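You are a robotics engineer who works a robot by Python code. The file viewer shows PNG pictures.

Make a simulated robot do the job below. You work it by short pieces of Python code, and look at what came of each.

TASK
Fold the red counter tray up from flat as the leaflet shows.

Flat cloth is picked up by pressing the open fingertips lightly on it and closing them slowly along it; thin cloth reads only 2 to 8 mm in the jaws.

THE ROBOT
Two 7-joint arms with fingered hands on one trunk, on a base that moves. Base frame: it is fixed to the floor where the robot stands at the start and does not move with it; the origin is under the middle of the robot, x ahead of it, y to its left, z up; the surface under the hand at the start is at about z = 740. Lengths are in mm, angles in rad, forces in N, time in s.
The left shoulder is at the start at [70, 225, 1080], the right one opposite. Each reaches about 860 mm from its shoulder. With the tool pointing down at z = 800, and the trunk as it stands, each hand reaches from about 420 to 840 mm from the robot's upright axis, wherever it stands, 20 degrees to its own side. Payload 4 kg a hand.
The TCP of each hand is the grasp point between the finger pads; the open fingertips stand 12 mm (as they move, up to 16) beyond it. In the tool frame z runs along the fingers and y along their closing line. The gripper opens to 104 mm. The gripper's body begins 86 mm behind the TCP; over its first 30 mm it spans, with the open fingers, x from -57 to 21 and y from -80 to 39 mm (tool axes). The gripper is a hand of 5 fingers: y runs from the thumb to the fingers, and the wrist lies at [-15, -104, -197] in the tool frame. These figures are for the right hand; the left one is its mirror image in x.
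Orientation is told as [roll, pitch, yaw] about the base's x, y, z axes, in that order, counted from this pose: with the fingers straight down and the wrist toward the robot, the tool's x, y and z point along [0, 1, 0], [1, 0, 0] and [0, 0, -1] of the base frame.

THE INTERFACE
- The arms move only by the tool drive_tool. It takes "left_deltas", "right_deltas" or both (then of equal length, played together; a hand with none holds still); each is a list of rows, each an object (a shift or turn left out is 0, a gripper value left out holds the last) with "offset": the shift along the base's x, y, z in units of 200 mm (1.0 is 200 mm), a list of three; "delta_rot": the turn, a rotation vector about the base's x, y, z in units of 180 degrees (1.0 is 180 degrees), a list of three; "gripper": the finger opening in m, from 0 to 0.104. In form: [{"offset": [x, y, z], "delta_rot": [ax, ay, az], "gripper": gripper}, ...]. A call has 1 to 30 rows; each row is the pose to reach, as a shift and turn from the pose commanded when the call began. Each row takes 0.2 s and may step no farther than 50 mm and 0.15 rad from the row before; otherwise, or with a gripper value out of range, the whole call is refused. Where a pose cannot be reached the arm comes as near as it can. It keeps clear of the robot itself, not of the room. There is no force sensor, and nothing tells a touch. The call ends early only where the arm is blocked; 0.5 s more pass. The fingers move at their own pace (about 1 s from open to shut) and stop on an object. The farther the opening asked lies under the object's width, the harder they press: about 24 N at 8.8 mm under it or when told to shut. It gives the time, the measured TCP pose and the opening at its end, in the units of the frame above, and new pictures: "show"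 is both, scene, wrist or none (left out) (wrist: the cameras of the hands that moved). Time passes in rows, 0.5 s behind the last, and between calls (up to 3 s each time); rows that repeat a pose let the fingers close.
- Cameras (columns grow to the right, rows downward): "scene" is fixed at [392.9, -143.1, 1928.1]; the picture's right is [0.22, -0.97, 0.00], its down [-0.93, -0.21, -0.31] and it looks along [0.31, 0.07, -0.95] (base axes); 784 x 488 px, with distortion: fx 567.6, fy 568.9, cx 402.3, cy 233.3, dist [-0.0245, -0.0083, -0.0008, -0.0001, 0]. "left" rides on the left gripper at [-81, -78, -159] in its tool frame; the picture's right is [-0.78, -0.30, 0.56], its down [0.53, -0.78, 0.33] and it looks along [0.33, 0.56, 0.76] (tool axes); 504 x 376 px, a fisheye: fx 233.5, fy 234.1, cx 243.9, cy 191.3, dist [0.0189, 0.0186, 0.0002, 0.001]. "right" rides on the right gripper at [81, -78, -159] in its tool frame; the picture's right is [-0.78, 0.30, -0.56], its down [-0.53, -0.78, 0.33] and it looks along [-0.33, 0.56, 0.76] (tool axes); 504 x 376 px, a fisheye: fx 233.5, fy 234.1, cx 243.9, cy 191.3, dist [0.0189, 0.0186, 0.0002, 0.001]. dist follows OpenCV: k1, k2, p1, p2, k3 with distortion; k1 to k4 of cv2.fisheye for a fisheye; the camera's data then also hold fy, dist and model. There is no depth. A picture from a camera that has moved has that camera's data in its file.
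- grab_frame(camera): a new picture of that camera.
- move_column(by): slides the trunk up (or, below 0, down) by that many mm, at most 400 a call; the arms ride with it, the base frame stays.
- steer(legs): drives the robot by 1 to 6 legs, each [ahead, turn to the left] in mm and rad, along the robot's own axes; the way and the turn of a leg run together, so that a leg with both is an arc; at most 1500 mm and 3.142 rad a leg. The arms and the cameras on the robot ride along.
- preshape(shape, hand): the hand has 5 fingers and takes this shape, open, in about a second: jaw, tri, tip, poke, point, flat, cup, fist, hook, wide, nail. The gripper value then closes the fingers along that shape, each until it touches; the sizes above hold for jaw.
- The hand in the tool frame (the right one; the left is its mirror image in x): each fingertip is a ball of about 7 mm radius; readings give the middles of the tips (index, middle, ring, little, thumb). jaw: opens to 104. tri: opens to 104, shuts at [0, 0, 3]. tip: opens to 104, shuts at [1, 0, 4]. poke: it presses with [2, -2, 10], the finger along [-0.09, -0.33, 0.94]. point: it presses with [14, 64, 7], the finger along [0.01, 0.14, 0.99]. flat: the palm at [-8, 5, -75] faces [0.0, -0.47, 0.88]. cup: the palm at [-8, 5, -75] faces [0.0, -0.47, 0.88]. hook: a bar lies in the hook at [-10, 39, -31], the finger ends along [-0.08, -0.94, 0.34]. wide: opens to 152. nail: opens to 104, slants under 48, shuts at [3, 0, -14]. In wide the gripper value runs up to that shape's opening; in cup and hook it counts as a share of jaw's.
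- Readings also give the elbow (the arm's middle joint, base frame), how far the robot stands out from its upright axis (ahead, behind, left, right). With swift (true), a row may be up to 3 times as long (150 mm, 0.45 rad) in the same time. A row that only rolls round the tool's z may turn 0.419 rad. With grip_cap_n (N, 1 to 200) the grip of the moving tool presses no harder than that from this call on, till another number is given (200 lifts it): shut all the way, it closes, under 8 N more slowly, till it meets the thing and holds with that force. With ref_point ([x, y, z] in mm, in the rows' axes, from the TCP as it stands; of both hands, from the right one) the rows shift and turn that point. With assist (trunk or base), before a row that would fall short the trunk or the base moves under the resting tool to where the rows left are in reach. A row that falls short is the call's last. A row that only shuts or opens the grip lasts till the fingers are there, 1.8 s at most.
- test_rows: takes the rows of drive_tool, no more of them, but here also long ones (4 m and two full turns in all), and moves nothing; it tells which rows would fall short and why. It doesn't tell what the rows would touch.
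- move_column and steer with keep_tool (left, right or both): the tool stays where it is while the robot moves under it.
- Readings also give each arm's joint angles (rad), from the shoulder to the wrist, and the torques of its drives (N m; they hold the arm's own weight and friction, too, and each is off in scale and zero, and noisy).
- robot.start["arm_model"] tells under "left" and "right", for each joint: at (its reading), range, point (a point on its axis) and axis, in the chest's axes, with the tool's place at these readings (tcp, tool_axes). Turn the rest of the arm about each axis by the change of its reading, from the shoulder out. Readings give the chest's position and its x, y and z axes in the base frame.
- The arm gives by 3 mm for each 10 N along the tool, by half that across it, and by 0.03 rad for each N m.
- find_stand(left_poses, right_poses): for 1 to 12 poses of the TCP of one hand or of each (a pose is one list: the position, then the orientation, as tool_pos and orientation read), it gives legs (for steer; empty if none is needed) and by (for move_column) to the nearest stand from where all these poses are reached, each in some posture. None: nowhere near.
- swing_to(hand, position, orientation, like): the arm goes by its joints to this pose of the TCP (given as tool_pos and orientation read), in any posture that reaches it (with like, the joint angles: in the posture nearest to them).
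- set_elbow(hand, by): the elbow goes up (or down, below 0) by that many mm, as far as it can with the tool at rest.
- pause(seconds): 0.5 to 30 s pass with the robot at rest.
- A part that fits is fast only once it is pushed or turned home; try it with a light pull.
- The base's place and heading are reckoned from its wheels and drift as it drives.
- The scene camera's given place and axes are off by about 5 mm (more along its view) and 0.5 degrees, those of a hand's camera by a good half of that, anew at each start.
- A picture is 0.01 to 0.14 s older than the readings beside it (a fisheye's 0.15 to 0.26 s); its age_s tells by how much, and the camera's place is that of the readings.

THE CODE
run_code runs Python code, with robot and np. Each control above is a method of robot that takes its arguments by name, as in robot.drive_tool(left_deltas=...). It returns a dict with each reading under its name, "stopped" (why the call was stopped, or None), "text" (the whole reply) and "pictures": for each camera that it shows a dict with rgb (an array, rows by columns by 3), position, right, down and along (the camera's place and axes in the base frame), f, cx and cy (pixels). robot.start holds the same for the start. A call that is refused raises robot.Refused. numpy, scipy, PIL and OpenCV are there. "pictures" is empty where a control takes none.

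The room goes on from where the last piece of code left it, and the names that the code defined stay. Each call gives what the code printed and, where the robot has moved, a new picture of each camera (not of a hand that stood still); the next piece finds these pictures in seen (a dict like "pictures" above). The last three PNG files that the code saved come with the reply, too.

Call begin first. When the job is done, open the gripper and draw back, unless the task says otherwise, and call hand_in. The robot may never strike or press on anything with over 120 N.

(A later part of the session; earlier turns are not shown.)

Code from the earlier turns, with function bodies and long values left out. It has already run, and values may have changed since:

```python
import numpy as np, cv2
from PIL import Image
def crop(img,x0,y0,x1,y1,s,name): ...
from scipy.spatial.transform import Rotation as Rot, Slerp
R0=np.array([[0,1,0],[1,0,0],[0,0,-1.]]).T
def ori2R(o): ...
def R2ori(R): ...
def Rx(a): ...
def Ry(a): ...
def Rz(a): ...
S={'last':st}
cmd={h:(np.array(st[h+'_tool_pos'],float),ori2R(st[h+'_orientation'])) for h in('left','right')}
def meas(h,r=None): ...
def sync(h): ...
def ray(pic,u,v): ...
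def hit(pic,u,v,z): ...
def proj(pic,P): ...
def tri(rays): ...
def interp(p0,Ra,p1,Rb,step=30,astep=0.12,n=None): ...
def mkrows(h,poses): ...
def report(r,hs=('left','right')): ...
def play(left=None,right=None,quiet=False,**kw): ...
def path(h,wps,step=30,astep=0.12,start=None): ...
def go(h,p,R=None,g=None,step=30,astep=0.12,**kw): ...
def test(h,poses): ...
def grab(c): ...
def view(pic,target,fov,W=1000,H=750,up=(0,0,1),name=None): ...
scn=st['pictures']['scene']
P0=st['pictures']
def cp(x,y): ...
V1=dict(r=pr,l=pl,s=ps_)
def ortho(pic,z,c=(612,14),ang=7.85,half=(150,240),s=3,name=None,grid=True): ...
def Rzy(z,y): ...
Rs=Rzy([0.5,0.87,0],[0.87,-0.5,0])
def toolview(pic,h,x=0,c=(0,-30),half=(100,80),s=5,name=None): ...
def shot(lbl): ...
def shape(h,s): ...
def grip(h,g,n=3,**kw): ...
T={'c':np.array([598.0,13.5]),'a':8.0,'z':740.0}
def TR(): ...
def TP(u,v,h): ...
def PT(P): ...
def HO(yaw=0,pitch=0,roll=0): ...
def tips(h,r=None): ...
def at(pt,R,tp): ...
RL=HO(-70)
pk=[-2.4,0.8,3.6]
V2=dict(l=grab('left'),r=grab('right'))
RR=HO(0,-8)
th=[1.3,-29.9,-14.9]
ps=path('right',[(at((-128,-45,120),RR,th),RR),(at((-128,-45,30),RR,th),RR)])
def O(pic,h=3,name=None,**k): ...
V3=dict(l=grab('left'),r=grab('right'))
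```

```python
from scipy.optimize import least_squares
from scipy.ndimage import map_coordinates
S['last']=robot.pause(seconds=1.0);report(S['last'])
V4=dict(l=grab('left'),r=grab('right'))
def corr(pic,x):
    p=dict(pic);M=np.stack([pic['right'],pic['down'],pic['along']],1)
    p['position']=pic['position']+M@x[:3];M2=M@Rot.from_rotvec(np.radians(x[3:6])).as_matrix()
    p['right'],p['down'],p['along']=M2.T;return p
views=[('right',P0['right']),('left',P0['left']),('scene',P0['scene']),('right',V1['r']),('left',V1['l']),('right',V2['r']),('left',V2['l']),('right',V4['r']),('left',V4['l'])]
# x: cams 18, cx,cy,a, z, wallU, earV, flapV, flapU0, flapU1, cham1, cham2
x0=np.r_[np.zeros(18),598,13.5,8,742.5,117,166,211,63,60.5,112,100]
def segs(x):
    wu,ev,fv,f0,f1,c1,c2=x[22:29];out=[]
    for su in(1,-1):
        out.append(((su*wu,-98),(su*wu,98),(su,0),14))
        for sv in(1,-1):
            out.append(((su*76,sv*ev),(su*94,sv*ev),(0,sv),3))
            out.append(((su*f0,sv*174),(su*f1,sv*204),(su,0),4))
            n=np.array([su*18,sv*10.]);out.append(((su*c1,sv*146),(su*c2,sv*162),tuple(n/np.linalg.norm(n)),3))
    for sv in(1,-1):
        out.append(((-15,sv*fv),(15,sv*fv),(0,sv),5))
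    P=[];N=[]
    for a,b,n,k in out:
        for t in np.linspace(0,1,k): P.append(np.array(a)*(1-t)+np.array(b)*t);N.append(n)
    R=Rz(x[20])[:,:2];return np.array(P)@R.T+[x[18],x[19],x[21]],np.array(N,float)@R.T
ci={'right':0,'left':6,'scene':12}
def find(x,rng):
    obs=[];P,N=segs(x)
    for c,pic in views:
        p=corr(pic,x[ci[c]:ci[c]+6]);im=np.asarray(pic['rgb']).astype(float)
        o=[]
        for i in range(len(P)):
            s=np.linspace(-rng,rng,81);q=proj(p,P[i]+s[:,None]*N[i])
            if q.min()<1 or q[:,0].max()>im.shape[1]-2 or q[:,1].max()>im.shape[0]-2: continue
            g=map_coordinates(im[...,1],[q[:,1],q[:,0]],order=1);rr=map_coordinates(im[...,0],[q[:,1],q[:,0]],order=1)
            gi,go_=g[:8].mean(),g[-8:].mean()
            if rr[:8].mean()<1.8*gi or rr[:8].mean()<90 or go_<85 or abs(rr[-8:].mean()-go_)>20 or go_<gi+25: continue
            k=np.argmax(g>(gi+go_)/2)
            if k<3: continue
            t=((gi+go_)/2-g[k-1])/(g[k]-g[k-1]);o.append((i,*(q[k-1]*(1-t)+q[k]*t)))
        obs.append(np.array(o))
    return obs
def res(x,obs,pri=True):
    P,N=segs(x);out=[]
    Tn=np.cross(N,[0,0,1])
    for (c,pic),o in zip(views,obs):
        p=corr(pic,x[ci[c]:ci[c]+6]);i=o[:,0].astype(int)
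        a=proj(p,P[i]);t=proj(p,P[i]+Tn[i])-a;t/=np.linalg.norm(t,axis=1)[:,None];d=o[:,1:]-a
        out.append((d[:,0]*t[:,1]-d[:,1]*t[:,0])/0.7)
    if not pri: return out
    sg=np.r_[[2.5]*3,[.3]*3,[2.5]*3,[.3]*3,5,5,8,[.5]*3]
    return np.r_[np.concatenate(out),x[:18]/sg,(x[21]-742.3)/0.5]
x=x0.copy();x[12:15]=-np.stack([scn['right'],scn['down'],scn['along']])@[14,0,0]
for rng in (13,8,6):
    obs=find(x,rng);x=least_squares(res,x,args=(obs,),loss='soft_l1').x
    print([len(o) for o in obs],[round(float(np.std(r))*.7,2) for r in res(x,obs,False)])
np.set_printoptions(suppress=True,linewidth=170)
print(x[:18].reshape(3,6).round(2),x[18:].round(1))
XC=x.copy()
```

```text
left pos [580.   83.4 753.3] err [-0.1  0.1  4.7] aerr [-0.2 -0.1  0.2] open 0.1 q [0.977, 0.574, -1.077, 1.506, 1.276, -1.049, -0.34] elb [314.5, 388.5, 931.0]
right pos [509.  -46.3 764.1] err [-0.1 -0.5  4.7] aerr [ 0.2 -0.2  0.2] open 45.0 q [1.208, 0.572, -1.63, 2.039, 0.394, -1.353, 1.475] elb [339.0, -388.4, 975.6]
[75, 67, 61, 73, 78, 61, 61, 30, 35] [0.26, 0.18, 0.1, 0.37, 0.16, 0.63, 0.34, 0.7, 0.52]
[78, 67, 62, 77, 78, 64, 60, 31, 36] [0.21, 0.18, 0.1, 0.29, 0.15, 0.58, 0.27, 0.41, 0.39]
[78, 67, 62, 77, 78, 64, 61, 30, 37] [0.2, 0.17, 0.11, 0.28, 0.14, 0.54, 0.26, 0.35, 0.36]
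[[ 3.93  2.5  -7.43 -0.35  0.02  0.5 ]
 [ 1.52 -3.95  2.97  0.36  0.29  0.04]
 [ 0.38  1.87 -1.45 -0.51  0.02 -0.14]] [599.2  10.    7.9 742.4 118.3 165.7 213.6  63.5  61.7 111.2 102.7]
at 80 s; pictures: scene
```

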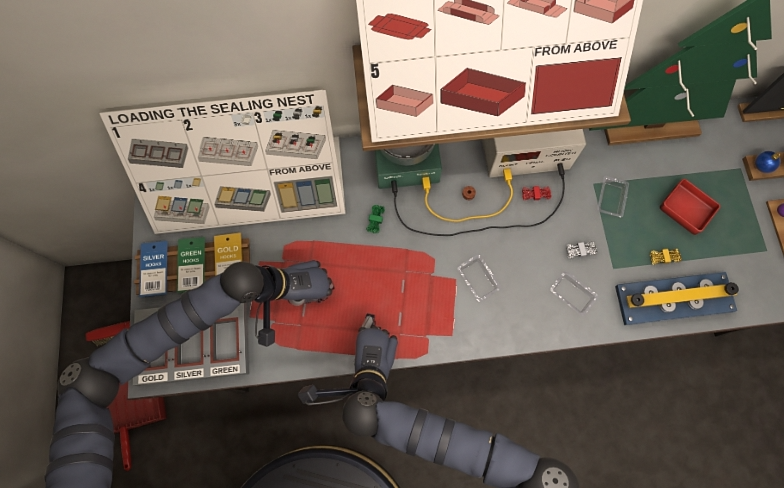

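```python
def C(pic,c): return corr(pic,XC[ci[c]:ci[c]+6])
def G(c): return C(grab(c),c)
T['c']=XC[18:20].copy();T['a']=XC[20]
def tipsW(h):
    P,R=meas(h);return np.array([P+R@np.array(t) for t in S['last'][h+'_fingertips']])
def overlay(c,raw,s=3):
    im=cv2.resize(np.asarray(raw['rgb']).astype(np.uint8),None,fx=s,fy=s,interpolation=cv2.INTER_CUBIC)
    im=(255*(im/255.)**0.6).astype(np.uint8)
    for p,col in((raw,(0,0,255)),(C(raw,c),(0,255,0))):
        for h in('left','right'):
            for t in tipsW(h)[[0,4]]:
                q=proj(p,t)[0];rad=7/np.linalg.norm(t-p['position'])*p['f']*s
                cv2.circle(im,(int((q[0]+.5)*s),int((q[1]+.5)*s)),int(rad),col,1)
    return im
Image.fromarray(overlay('right',V4['r'])).save('a.png');Image.fromarray(overlay('left',V4['l'])).save('b.png')
RR=HO(0,-4)
for h in (22,16,12,9,7,5,3):
    r=go('right',at((-128,-30,h),RR,th),RR,quiet=True)
    P,R=meas('right')
    print(h,tips('right')[[4,0]].round(1).tolist(),(P-cmd['right'][0]).round(1),r['right_fingertips'][4],r['right_joint torques'])
```

```text
22 [[-128.1, -30.8, 25.3], [-68.5, -31.2, 28.6]] [ 0.3 -0.9  2.9] [1.3, -30.2, -15.4] [16.37, 1.72, 3.65, 2.2, -0.8, 0.42, -0.3]
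16 [[-127.6, -29.8, 19.3], [-67.9, -30.1, 22.4]] [0.7 0.2 2.8] [1.3, -30.2, -15.4] [16.45, 1.54, 4.03, 2.89, -0.96, 0.31, -0.12]
12 [[-127.5, -31.2, 14.8], [-67.8, -31.6, 17.9]] [ 1.  -1.2  2.3] [1.3, -30.2, -15.4] [16.92, 0.99, 3.57, 2.65, -0.88, 0.36, -0.14]
9 [[-126.3, -30.6, 12.2], [-66.7, -30.9, 15.5]] [ 2.1 -0.4  2.8] [1.3, -30.2, -15.4] [17.13, 0.89, 3.0, 2.52, -0.71, 0.28, -0.18]
7 [[-127.8, -29.7, 9.4], [-68.2, -30.0, 12.5]] [0.4 0.3 1.9] [1.3, -30.2, -15.4] [17.15, 0.6, 3.61, 2.58, -0.75, 0.25, -0.2]
5 [[-127.7, -30.3, 8.4], [-68.1, -30.6, 11.5]] [ 0.6 -0.3  2.9] [1.3, -30.2, -15.4] [16.62, 1.19, 2.91, 1.99, -0.59, 0.15, -0.26]
3 [[-127.6, -30.0, 8.4], [-68.0, -30.3, 11.5]] [0.7 0.  4.9] [1.3, -30.2, -15.4] [14.16, 1.39, 1.84, 1.49, -0.23, 0.23, -0.3]
at 86 s; pictures: scene, right, left, a.png, b.png
```

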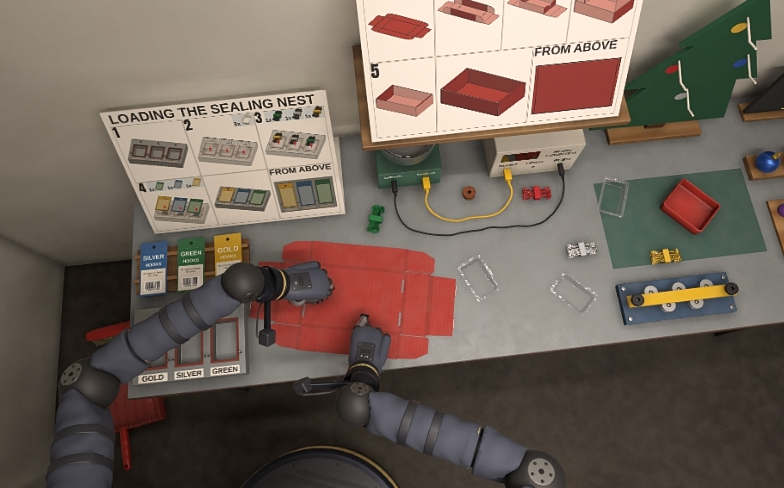

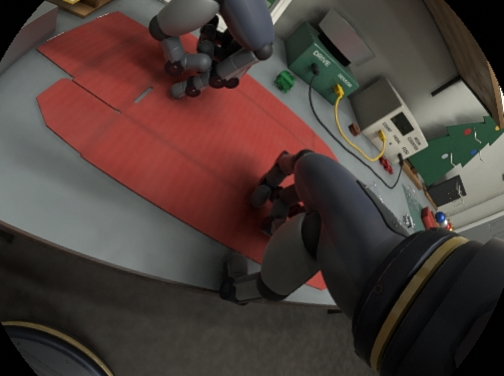

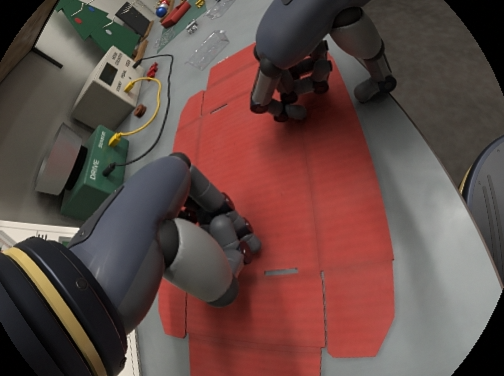

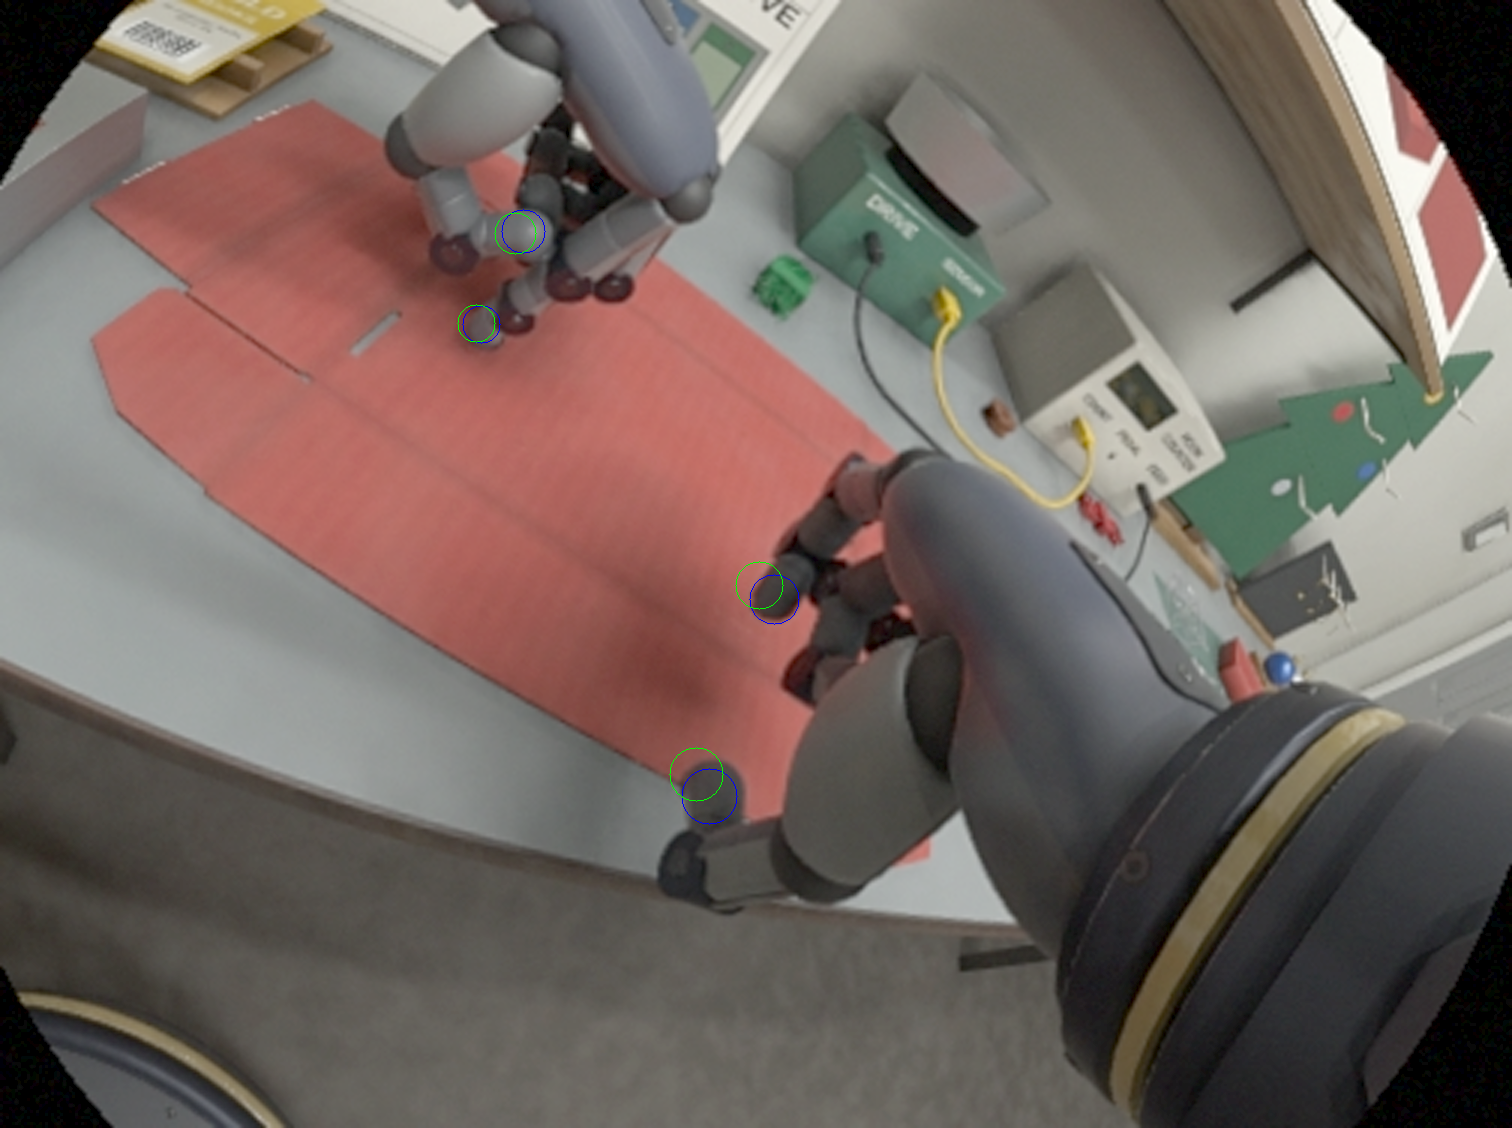

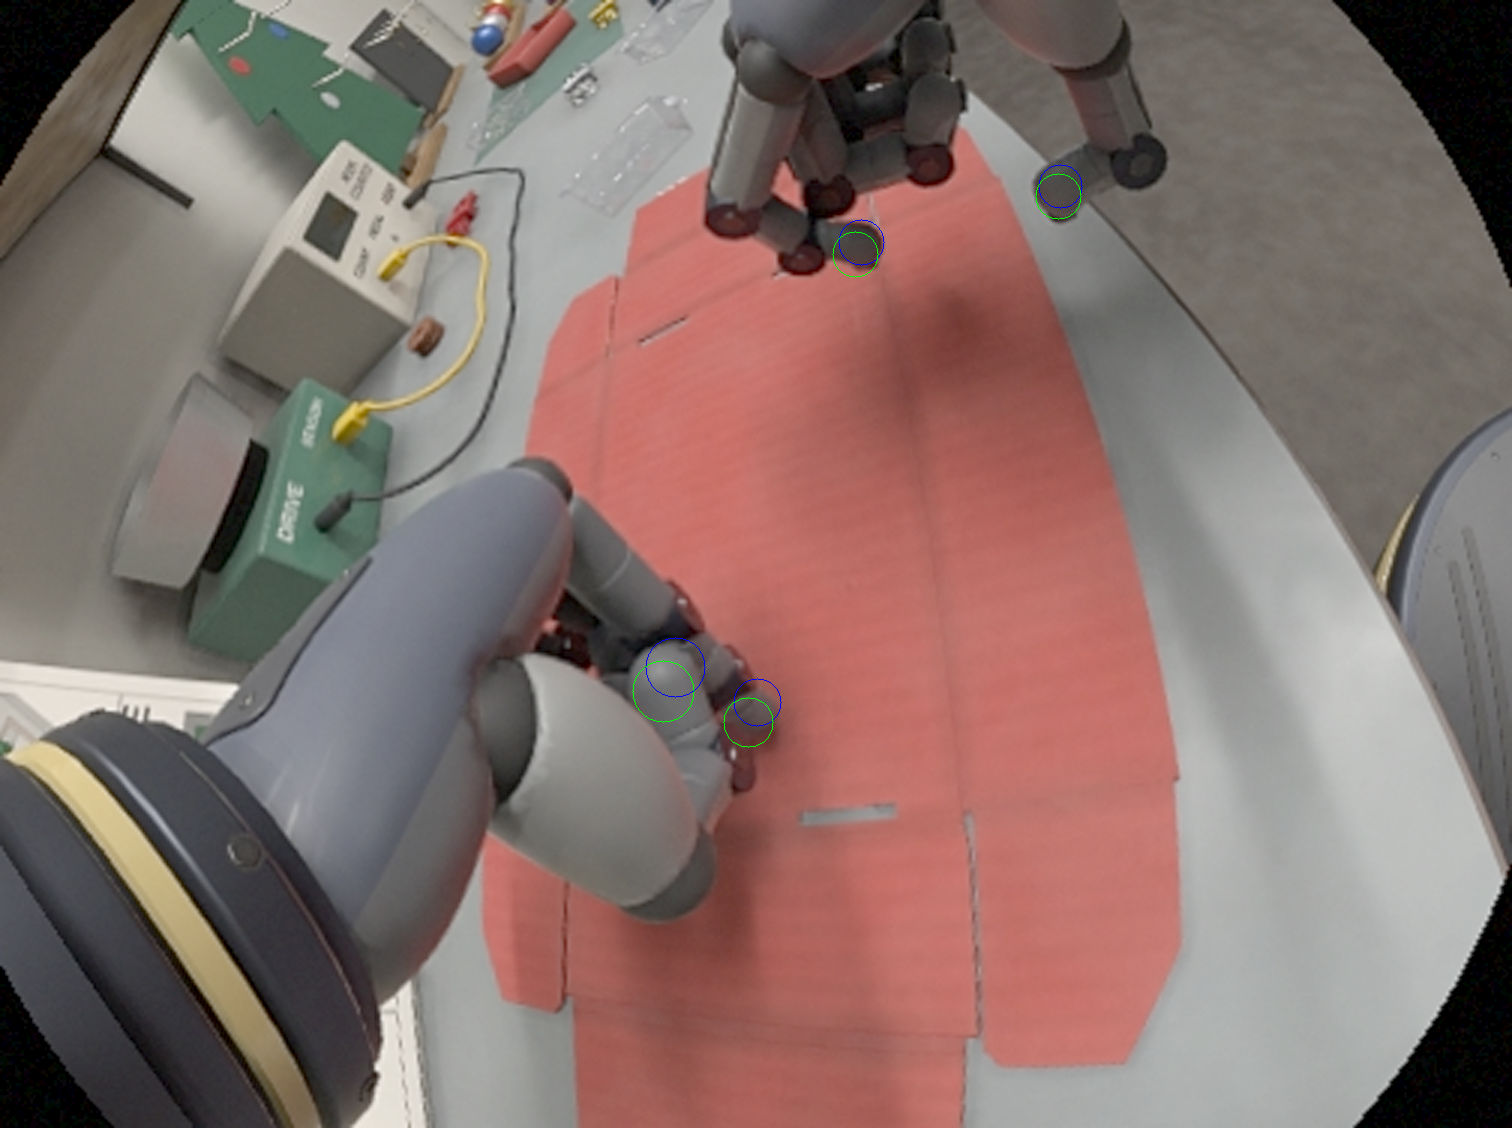

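```python
def snap(c,tp,fov=60,name=None,W=900,H=650,gam=0.75):
    p=G(c);im=view(p,TP(*tp),fov,W=W,H=H);im=(255*(im/255.)**gam).astype(np.uint8)
    if name: Image.fromarray(im).save(name)
    return im
ims=[]
for u in (-124,-121,-118):
    r=go('right',at((u,-30,4),RR,th),RR,step=1.5,quiet=True)
    P,R=meas('right')
    print(u,tips('right')[[4,0]].round(1).tolist(),(P-cmd['right'][0]).round(1),r['right_fingertips'][4],r['right_joint torques'])
    ims.append(np.vstack([snap('right',(-118,-10,0),40,W=600,H=450),snap('left',(-110,-30,0),35,W=600,H=450)]))
Image.fromarray(np.hstack(ims)).save('a.png')
```

```text
-124 [[-126.6, -29.8, 7.0], [-66.5, -29.5, 11.4]] [-1.9  0.5  3.9] [0.7, -30.8, -13.9] [14.03, 1.47, 1.89, 0.67, -0.77, 0.36, -0.16]
-121 [[-122.6, -29.0, 10.0], [-62.8, -29.5, 12.9]] [-1.3  0.6  5.4] [1.5, -30.3, -15.4] [13.74, 1.71, 2.1, 0.17, -0.79, 0.34, -0.13]
-118 [[-118.9, -30.0, 7.5], [-59.8, -28.9, 10.1]] [-1.4  1.2  2.6] [-0.1, -29.6, -15.7] [15.37, 0.77, 2.29, 0.56, -0.72, 0.36, -0.18]
at 89 s; pictures: scene, right, a.png
```

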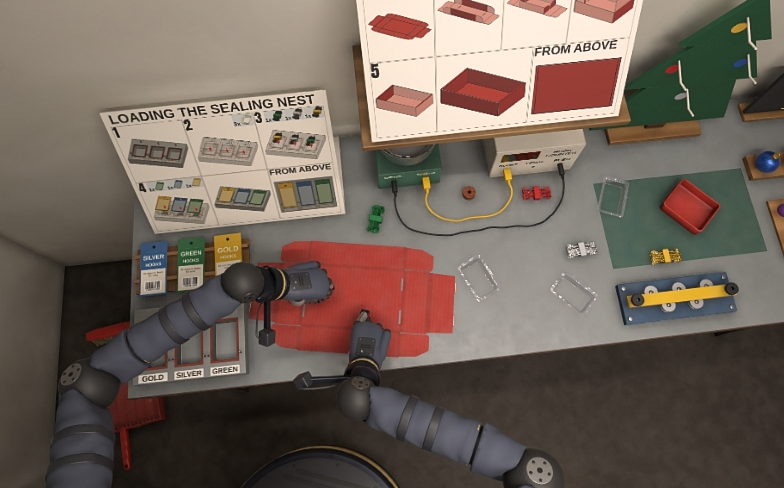

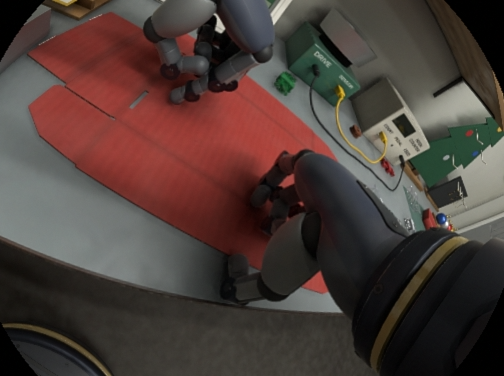

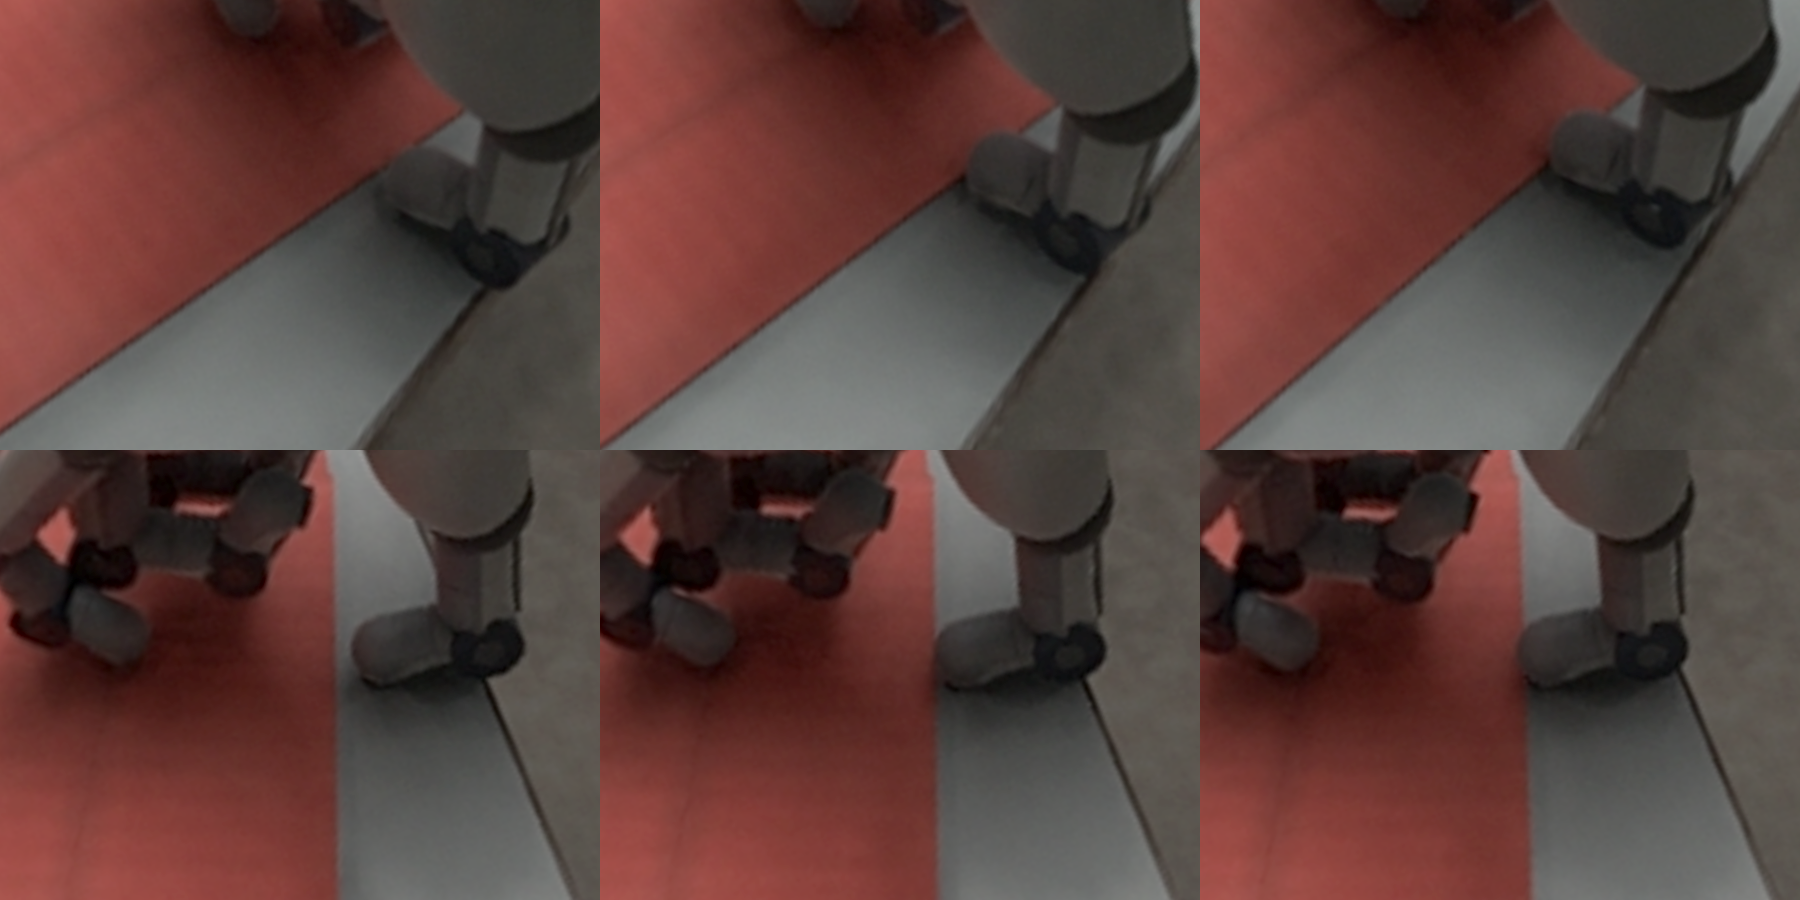

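```python
ims=[]
for u,h in ((-117.5,8),(-117,12),(-115.5,18)):
    r=go('right',at((u,-30,h),RR,th),RR,step=1.5,quiet=True)
    P,R=meas('right')
    print(u,tips('right')[[4,0]].round(1).tolist(),(P-cmd['right'][0]).round(1),r['right_fingertips'][4],r['right_joint torques'])
    ims.append(np.vstack([snap('right',(-118,-10,0),40,W=600,H=450),snap('left',(-110,-30,0),35,W=600,H=450)]))
Image.fromarray(np.hstack(ims)).save('a.png')
```

```text
-117.5 [[-119.0, -30.2, 8.8], [-58.9, -30.1, 12.6]] [-0.7  0.1  0.9] [0.8, -30.7, -14.9] [17.32, 1.31, 3.69, 2.04, -0.88, 0.31, -0.15]
-117 [[-117.0, -29.4, 12.0], [-57.3, -30.4, 15.7]] [ 0.4 -0.1 -0. ] [1.9, -30.3, -15.0] [17.25, 0.44, 3.32, 1.92, -0.83, 0.33, -0.18]
-115.5 [[-115.8, -28.5, 18.0], [-56.1, -29.4, 21.7]] [ 0.1  0.8 -0. ] [1.9, -30.3, -15.0] [17.18, 1.42, 3.57, 2.27, -0.77, 0.32, -0.22]
at 93 s; pictures: scene, right, a.png
```

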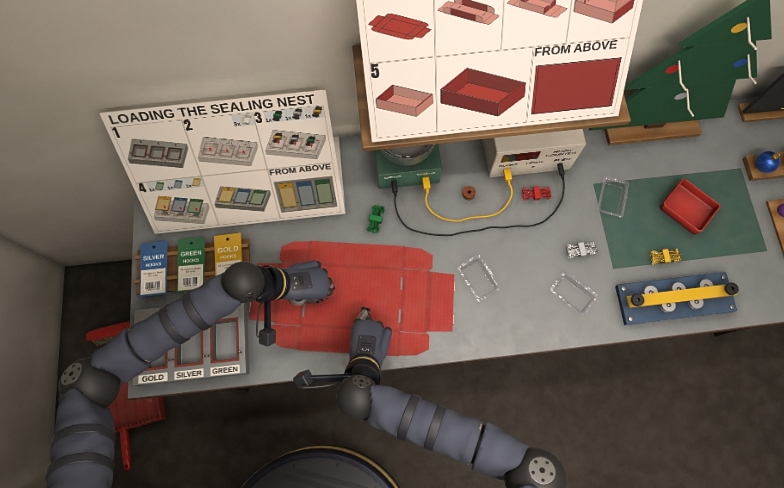

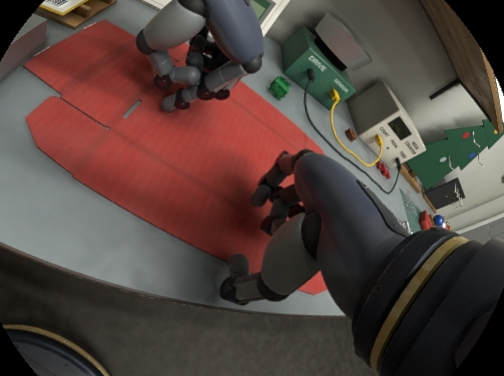

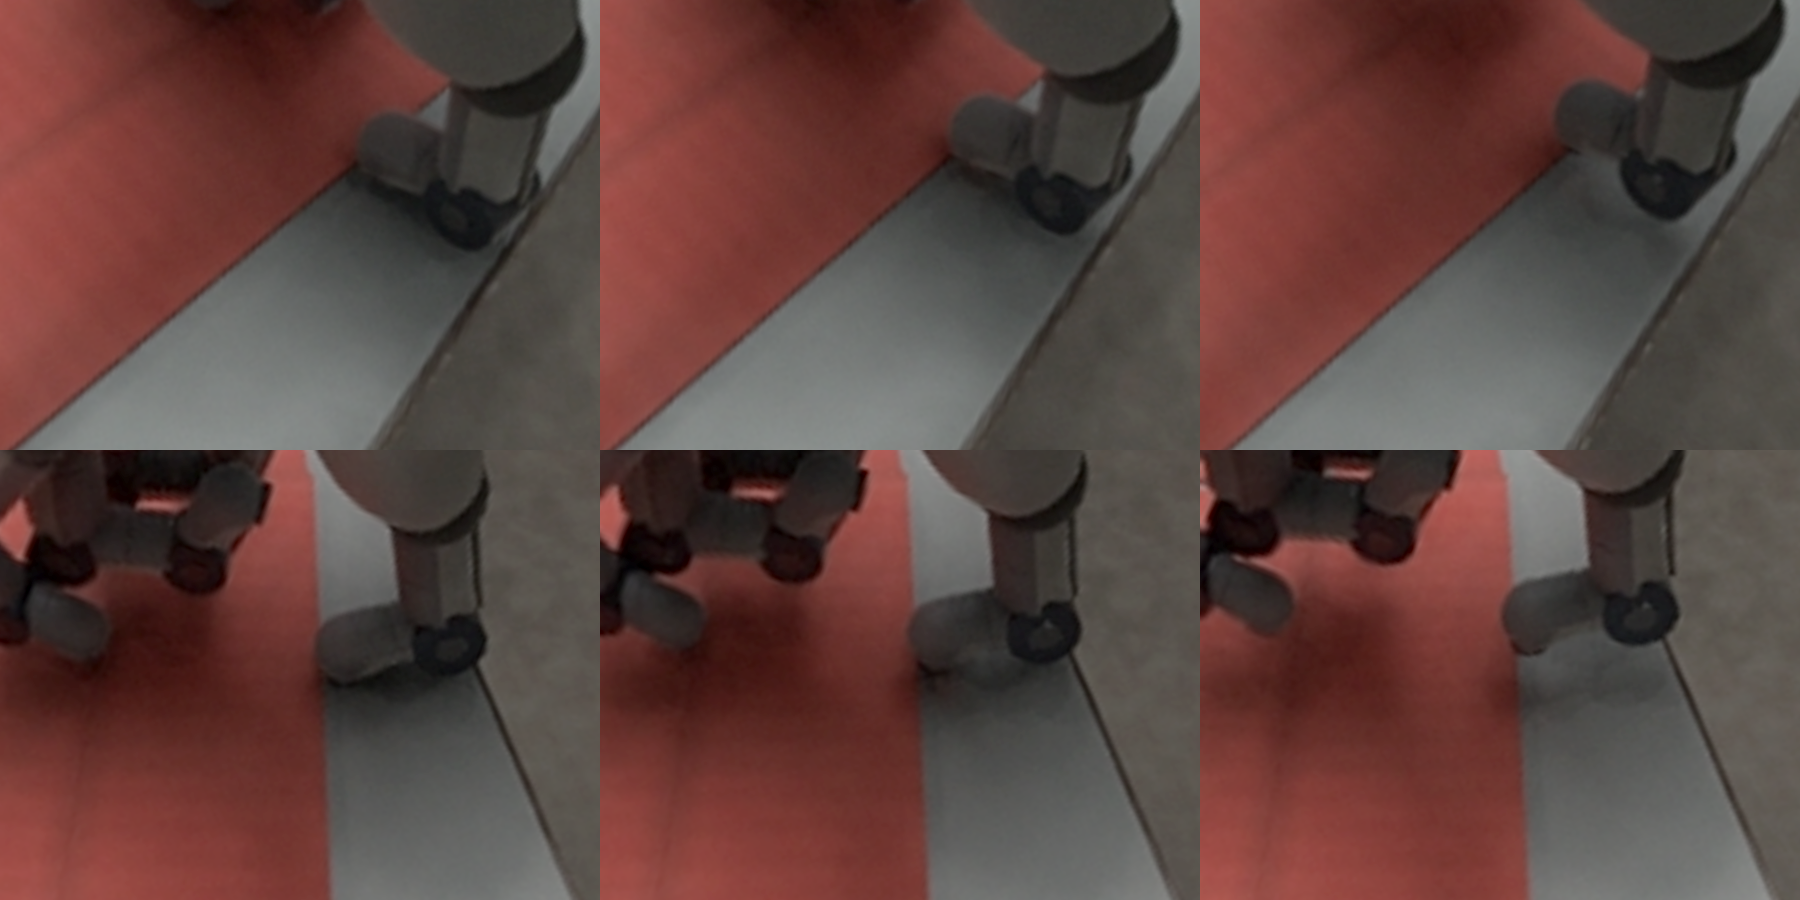

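```python
def fitpose(cams=('left','right','scene'),rngs=(10,6,5),sel=None):
    global views
    views=[(c,grab(c)) for c in cams]
    x=XC.copy();x[18:20]=T['c'];x[20]=T['a']
    for rng in rngs:
        obs=find(x,rng)
        if sel is not None:
            P,N=segs(x);ok=np.array([sel(PT(p)) for p in P]);obs=[o[ok[o[:,0].astype(int)]] if len(o) else o for o in obs]
        keep=[i for i,o in enumerate(obs) if len(o)>0];vv=views;views=[vv[i] for i in keep];ob=[obs[i] for i in keep]
        def f(y):
            z=x.copy();z[18:21]=y;return np.concatenate(res(z,ob,False))
        s=least_squares(f,x[18:21],loss='soft_l1');x[18:21]=s.x;views=vv
    print('pose',x[18:21].round(1),[len(o) for o in obs],np.std(s.fun).round(2))
    return x[18:21]
CALV=views
play(right=path('right',[(at((-130,-30,30),RR,th),RR,25)]),quiet=True)
play(left=path('left',[(at((-10,70,40),RL,pk),RL)],step=10),quiet=True)
y=fitpose();T['c']=y[:2].copy();T['a']=y[2]
print(S['last']['right_fingertips'])
```

```text
pose [601.   13.3   9.8] [35, 22, 56] 0.48
[[3.4, 20.2, -14.6], [-9.3, -3.0, -47.0], [-25.0, -6.6, -55.4], [-35.8, -7.7, -62.2], [2.2, -20.2, -14.6]]
at 95 s; pictures: scene, right, left
```

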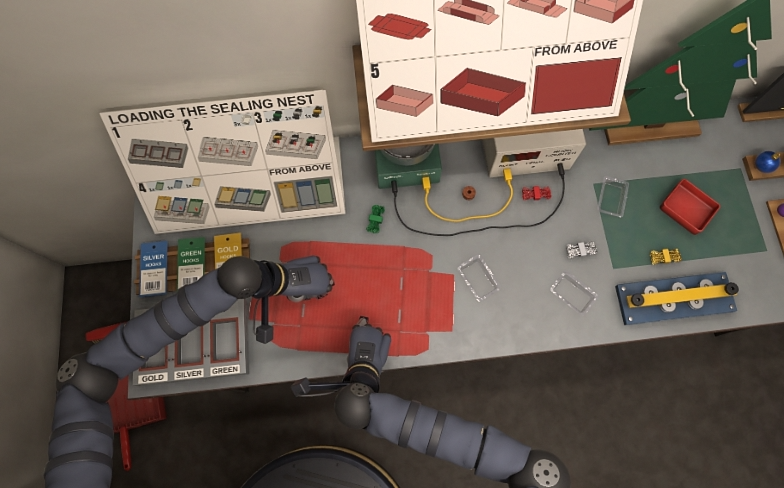

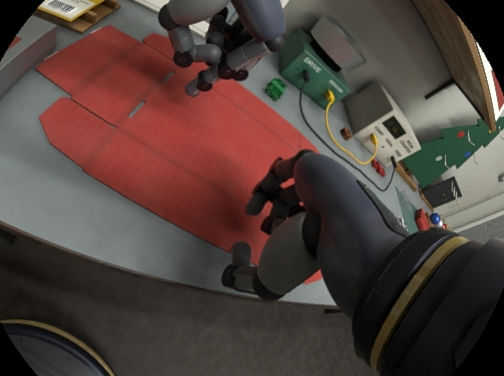

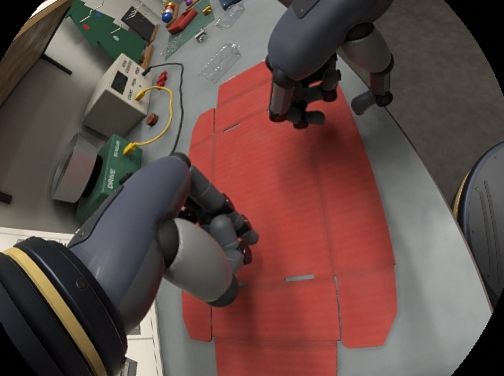

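```python
RL=HO(-75);RR=HO(0,-6);th=[2.2,-20.2,-14.6]
play(left=path('left',[(at((0,0,40),RL,pk),RL)],step=20),right=path('right',[(at((-131,0,30),RR,th),RR)],step=10))
play(left=path('left',[(at((0,0,14),RL,pk),RL)],step=10)+path('left',[(at((0,0,2),RL,pk),RL)],step=3,start=(at((0,0,14),RL,pk),RL)))
print(tips('left')[0].round(1),S['last']['left_fingertips'][0],S['last']['left_joint torques'])
play(right=path('right',[(at((-131,0,12),RR,th),RR)],step=8),quiet=True)
play(right=path('right',[(at((-131,0,4.5),RR,th),RR)],step=3))
def stat(h,lbl='',f=(4,0)):
    r=S['last'];P,R=meas(h)
    print(lbl,tips(h)[list(f)].round(1).tolist(),'e',(TR().T@(P-cmd[h][0])).round(1),r[h+'_fingertips'][f[0]],r[h+'_joint torques'])
stat('right')
ims=[]
for u,h in ((-120,4.5),(-117,5),(-116,13)):
    r=go('right',at((u,0,h),RR,th),RR,step=1.5,quiet=True)
    stat('right',u)
    ims.append(np.vstack([snap('right',(-118,20,0),40,W=600,H=450),snap('left',(-110,0,0),40,W=600,H=450)]))
Image.fromarray(np.hstack(ims)).save('a.png')
```

```text
left pos [605.8  15.4 783.2] err [ 2.9  0.4 -0.4] aerr [ 0.  -0.1 -0.2] open 0.1 q [1.086, 0.372, -1.089, 1.344, 1.274, -1.117, -0.356] elb [350.3, 328.1, 943.7]
right pos [495.8  -8.8 759.5] err [ 2.2 -1.4  1.9] aerr [ 0.1 -0.1  0. ] open 25.9 q [1.211, 0.457, -1.634, 2.0, 0.433, -1.403, 1.485] elb [357.8, -351.7, 969.7]
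left pos [604.4  13.1 752.7] err [ 1.5 -1.9  7.1] aerr [-0.4 -0.4 -0.2] open 0.1 q [1.035, 0.361, -1.096, 1.309, 1.253, -1.059, -0.394] elb [345.5, 323.6, 927.3]
[ 1.7 -0.1  9.6] [-1.4, -1.1, 3.1] [11.24, 1.3, 2.46, 1.91, -0.22, -0.51, -0.09]
right pos [493.6  -7.2 734.9] err [-0.   0.2  2.8] aerr [ 0.1 -0.1  0. ] open 25.9 q [1.162, 0.45, -1.656, 1.963, 0.375, -1.37, 1.497] elb [350.0, -351.3, 956.5]
 [[-131.2, -1.0, 8.7], [-90.8, 1.4, 11.6]] e [0.  0.2 2.8] [1.0, -20.2, -16.0] [15.83, 0.07, 3.03, 2.51, -0.56, 0.25, -0.22]
-120 [[-123.6, -0.4, 6.4], [-82.2, 2.0, 11.7]] e [-2.4  0.8  3. ] [1.1, -21.5, -13.6] [15.57, 0.54, 2.77, 1.25, -0.82, 0.26, -0.21]
-117 [[-122.0, -0.3, 6.8], [-80.3, 0.8, 11.6]] e [-3.5 -0.4  2.4] [2.3, -21.8, -14.1] [16.56, 0.51, 3.62, -0.09, -1.53, 0.7, -0.13]
-116 [[-120.9, 0.1, 13.2], [-79.7, 1.4, 16.6]] e [-3.9  0.2 -0.6] [2.1, -21.1, -15.4] [19.48, 1.64, 4.83, 0.5, -1.77, 0.19, -0.11]
at 104 s; pictures: scene, right, left, a.png
```

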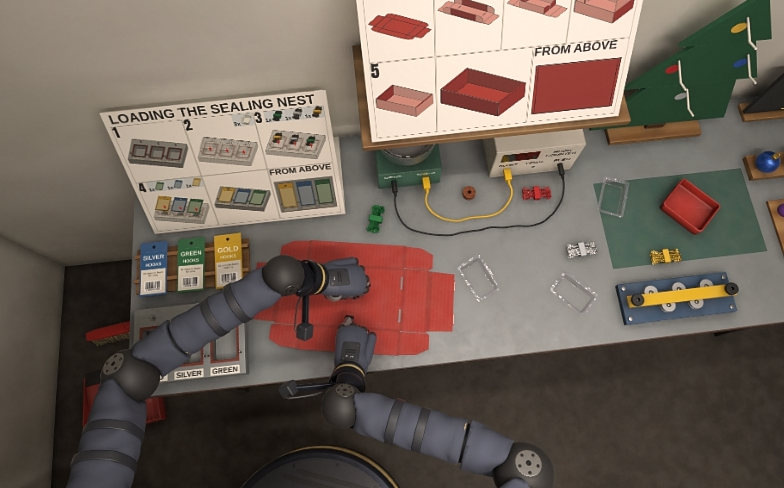

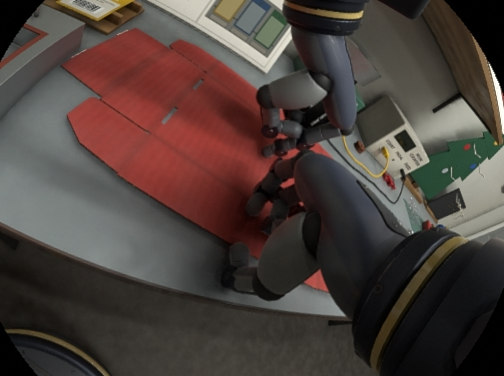

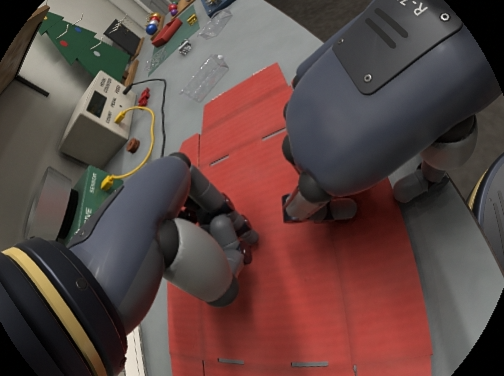

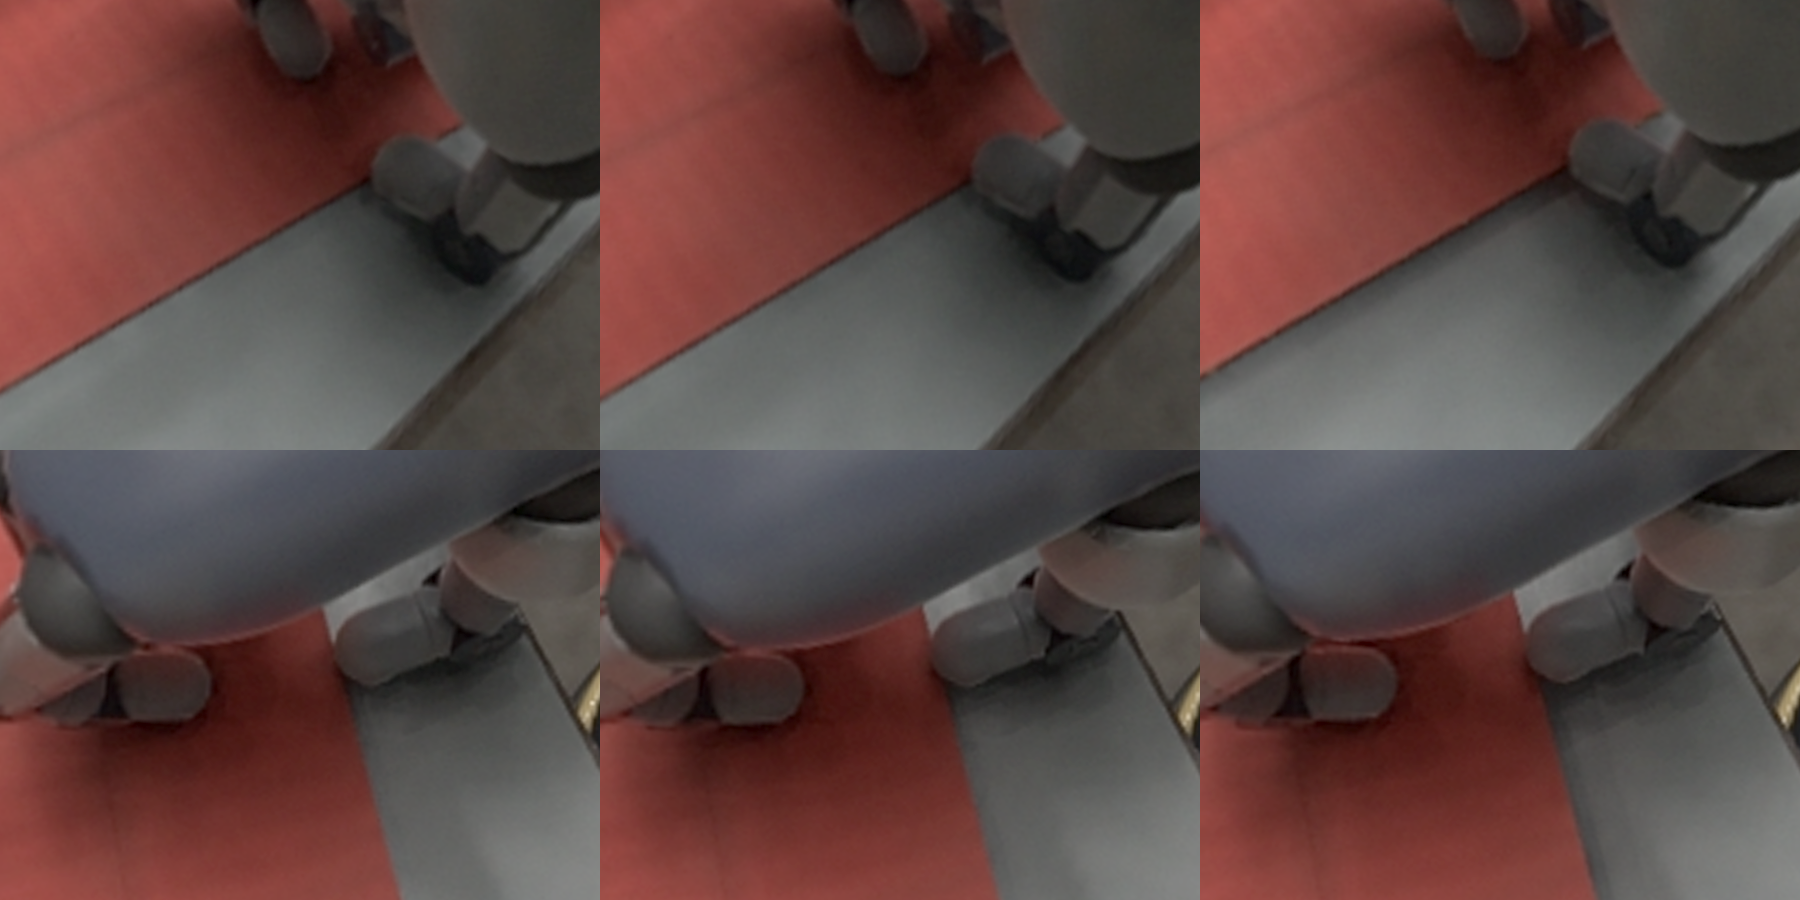

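```python
def arc(th_,r): a=np.radians(th_);return (-66.5-r*np.cos(a)-3,0,1+r*np.sin(a)+6.5)
ims=[];t0=7
for t1 in (20,35,50):
    play(right=[(at(arc(t,47.5),RR,th),RR) for t in np.linspace(t0,t1,6)[1:]],quiet=True);t0=t1
    stat('right',t1)
    ims.append(np.vstack([snap('right',(-90,50,10),60,W=600,H=450),snap('left',(-90,0,10),70,W=600,H=450)]))
Image.fromarray(np.hstack(ims)).save('a.png')
```

```text
20 [[-113.6, 0.0, 25.3], [-73.2, 1.0, 29.6]] e [ 0.7 -0.2  1.6] [2.4, -20.4, -14.7] [17.38, -0.04, 3.5, 1.87, -0.85, 0.29, -0.19]
35 [[-108.5, 0.6, 36.5], [-68.1, 1.6, 40.8]] e [0.2 0.4 1.8] [2.4, -20.4, -14.7] [16.9, 0.35, 3.45, 2.46, -0.9, 0.29, -0.12]
50 [[-99.4, -0.2, 43.8], [-59.0, 0.8, 48.1]] e [ 0.9 -0.4 -0.1] [2.4, -20.4, -14.7] [16.77, 0.21, 3.74, 1.82, -0.84, 0.4, -0.12]
at 109 s; pictures: scene, right, a.png
```

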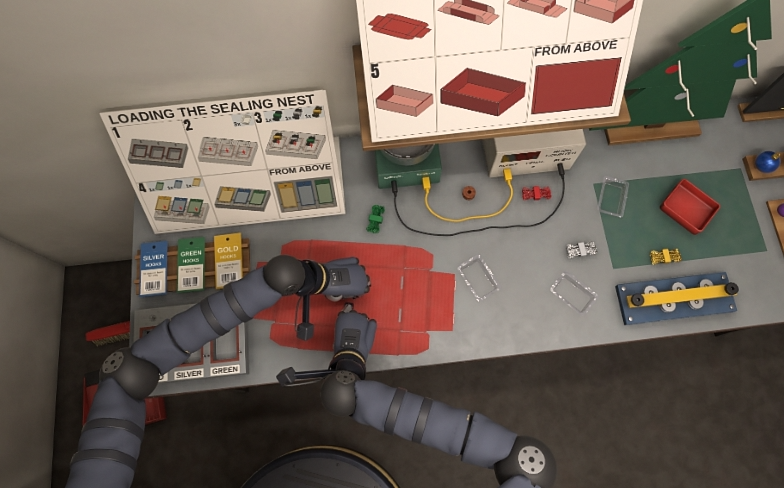

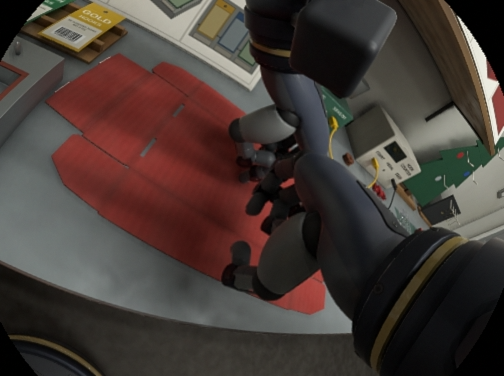

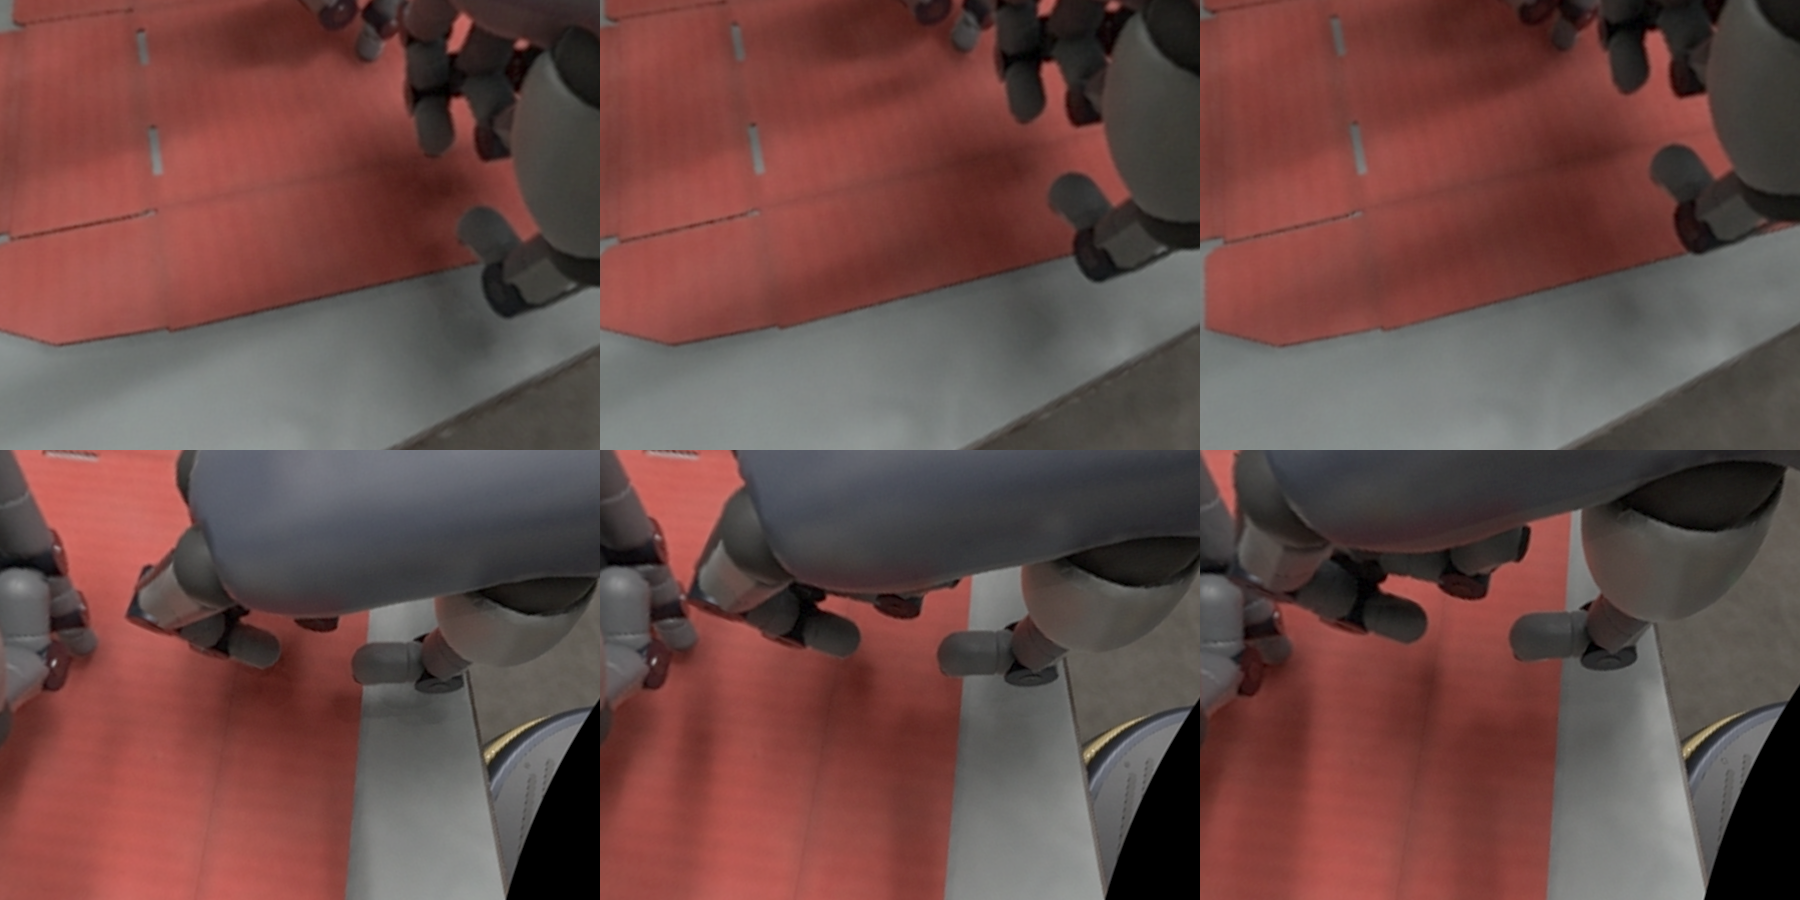

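```python
play(right=path('right',[(at((-131,0,30),RR,th),RR),(at((-131,0,12),RR,th),RR)],step=12),quiet=True)
play(right=path('right',[(at((-130,0,4.5),RR,th),RR)],step=3),quiet=True)
stat('left',f=(0,))
seq=[(-125,0,4.5),(-121,0,4.5),(-118,0,4.5),(-115.5,0,5),(-114.5,0,6)]+[arc(t,44.5) for t in (5,11,18,25,32,39,46,52)]
play(right=[(at(p,RR,th),RR) for p in seq],quiet=True)
stat('right');stat('left',f=(0,))
Image.fromarray(np.hstack([snap('right',(-90,50,10),60),snap('left',(-90,0,10),70)])).save('a.png')
```

```text
[[3.1, -3.0, 11.3]] e [ 2.8 -2.7  8.9] [-2.2, 1.1, 3.2] [10.17, -0.48, 1.59, 2.35, 0.05, -1.05, 0.0]
 [[-97.9, -0.7, 43.4], [-58.3, 1.4, 48.0]] e [-1.5  0.2  1.1] [1.3, -19.7, -14.3] [17.54, 1.38, 3.48, 1.89, -0.83, 0.33, -0.17]
 [[-2.3, 6.7, 10.0]] e [ 1.8 -1.4  3.3] [-4.3, -8.0, -1.1] [13.86, 0.64, 3.81, 3.21, -0.23, -0.1, -0.07]
at 116 s; pictures: scene, a.png
```

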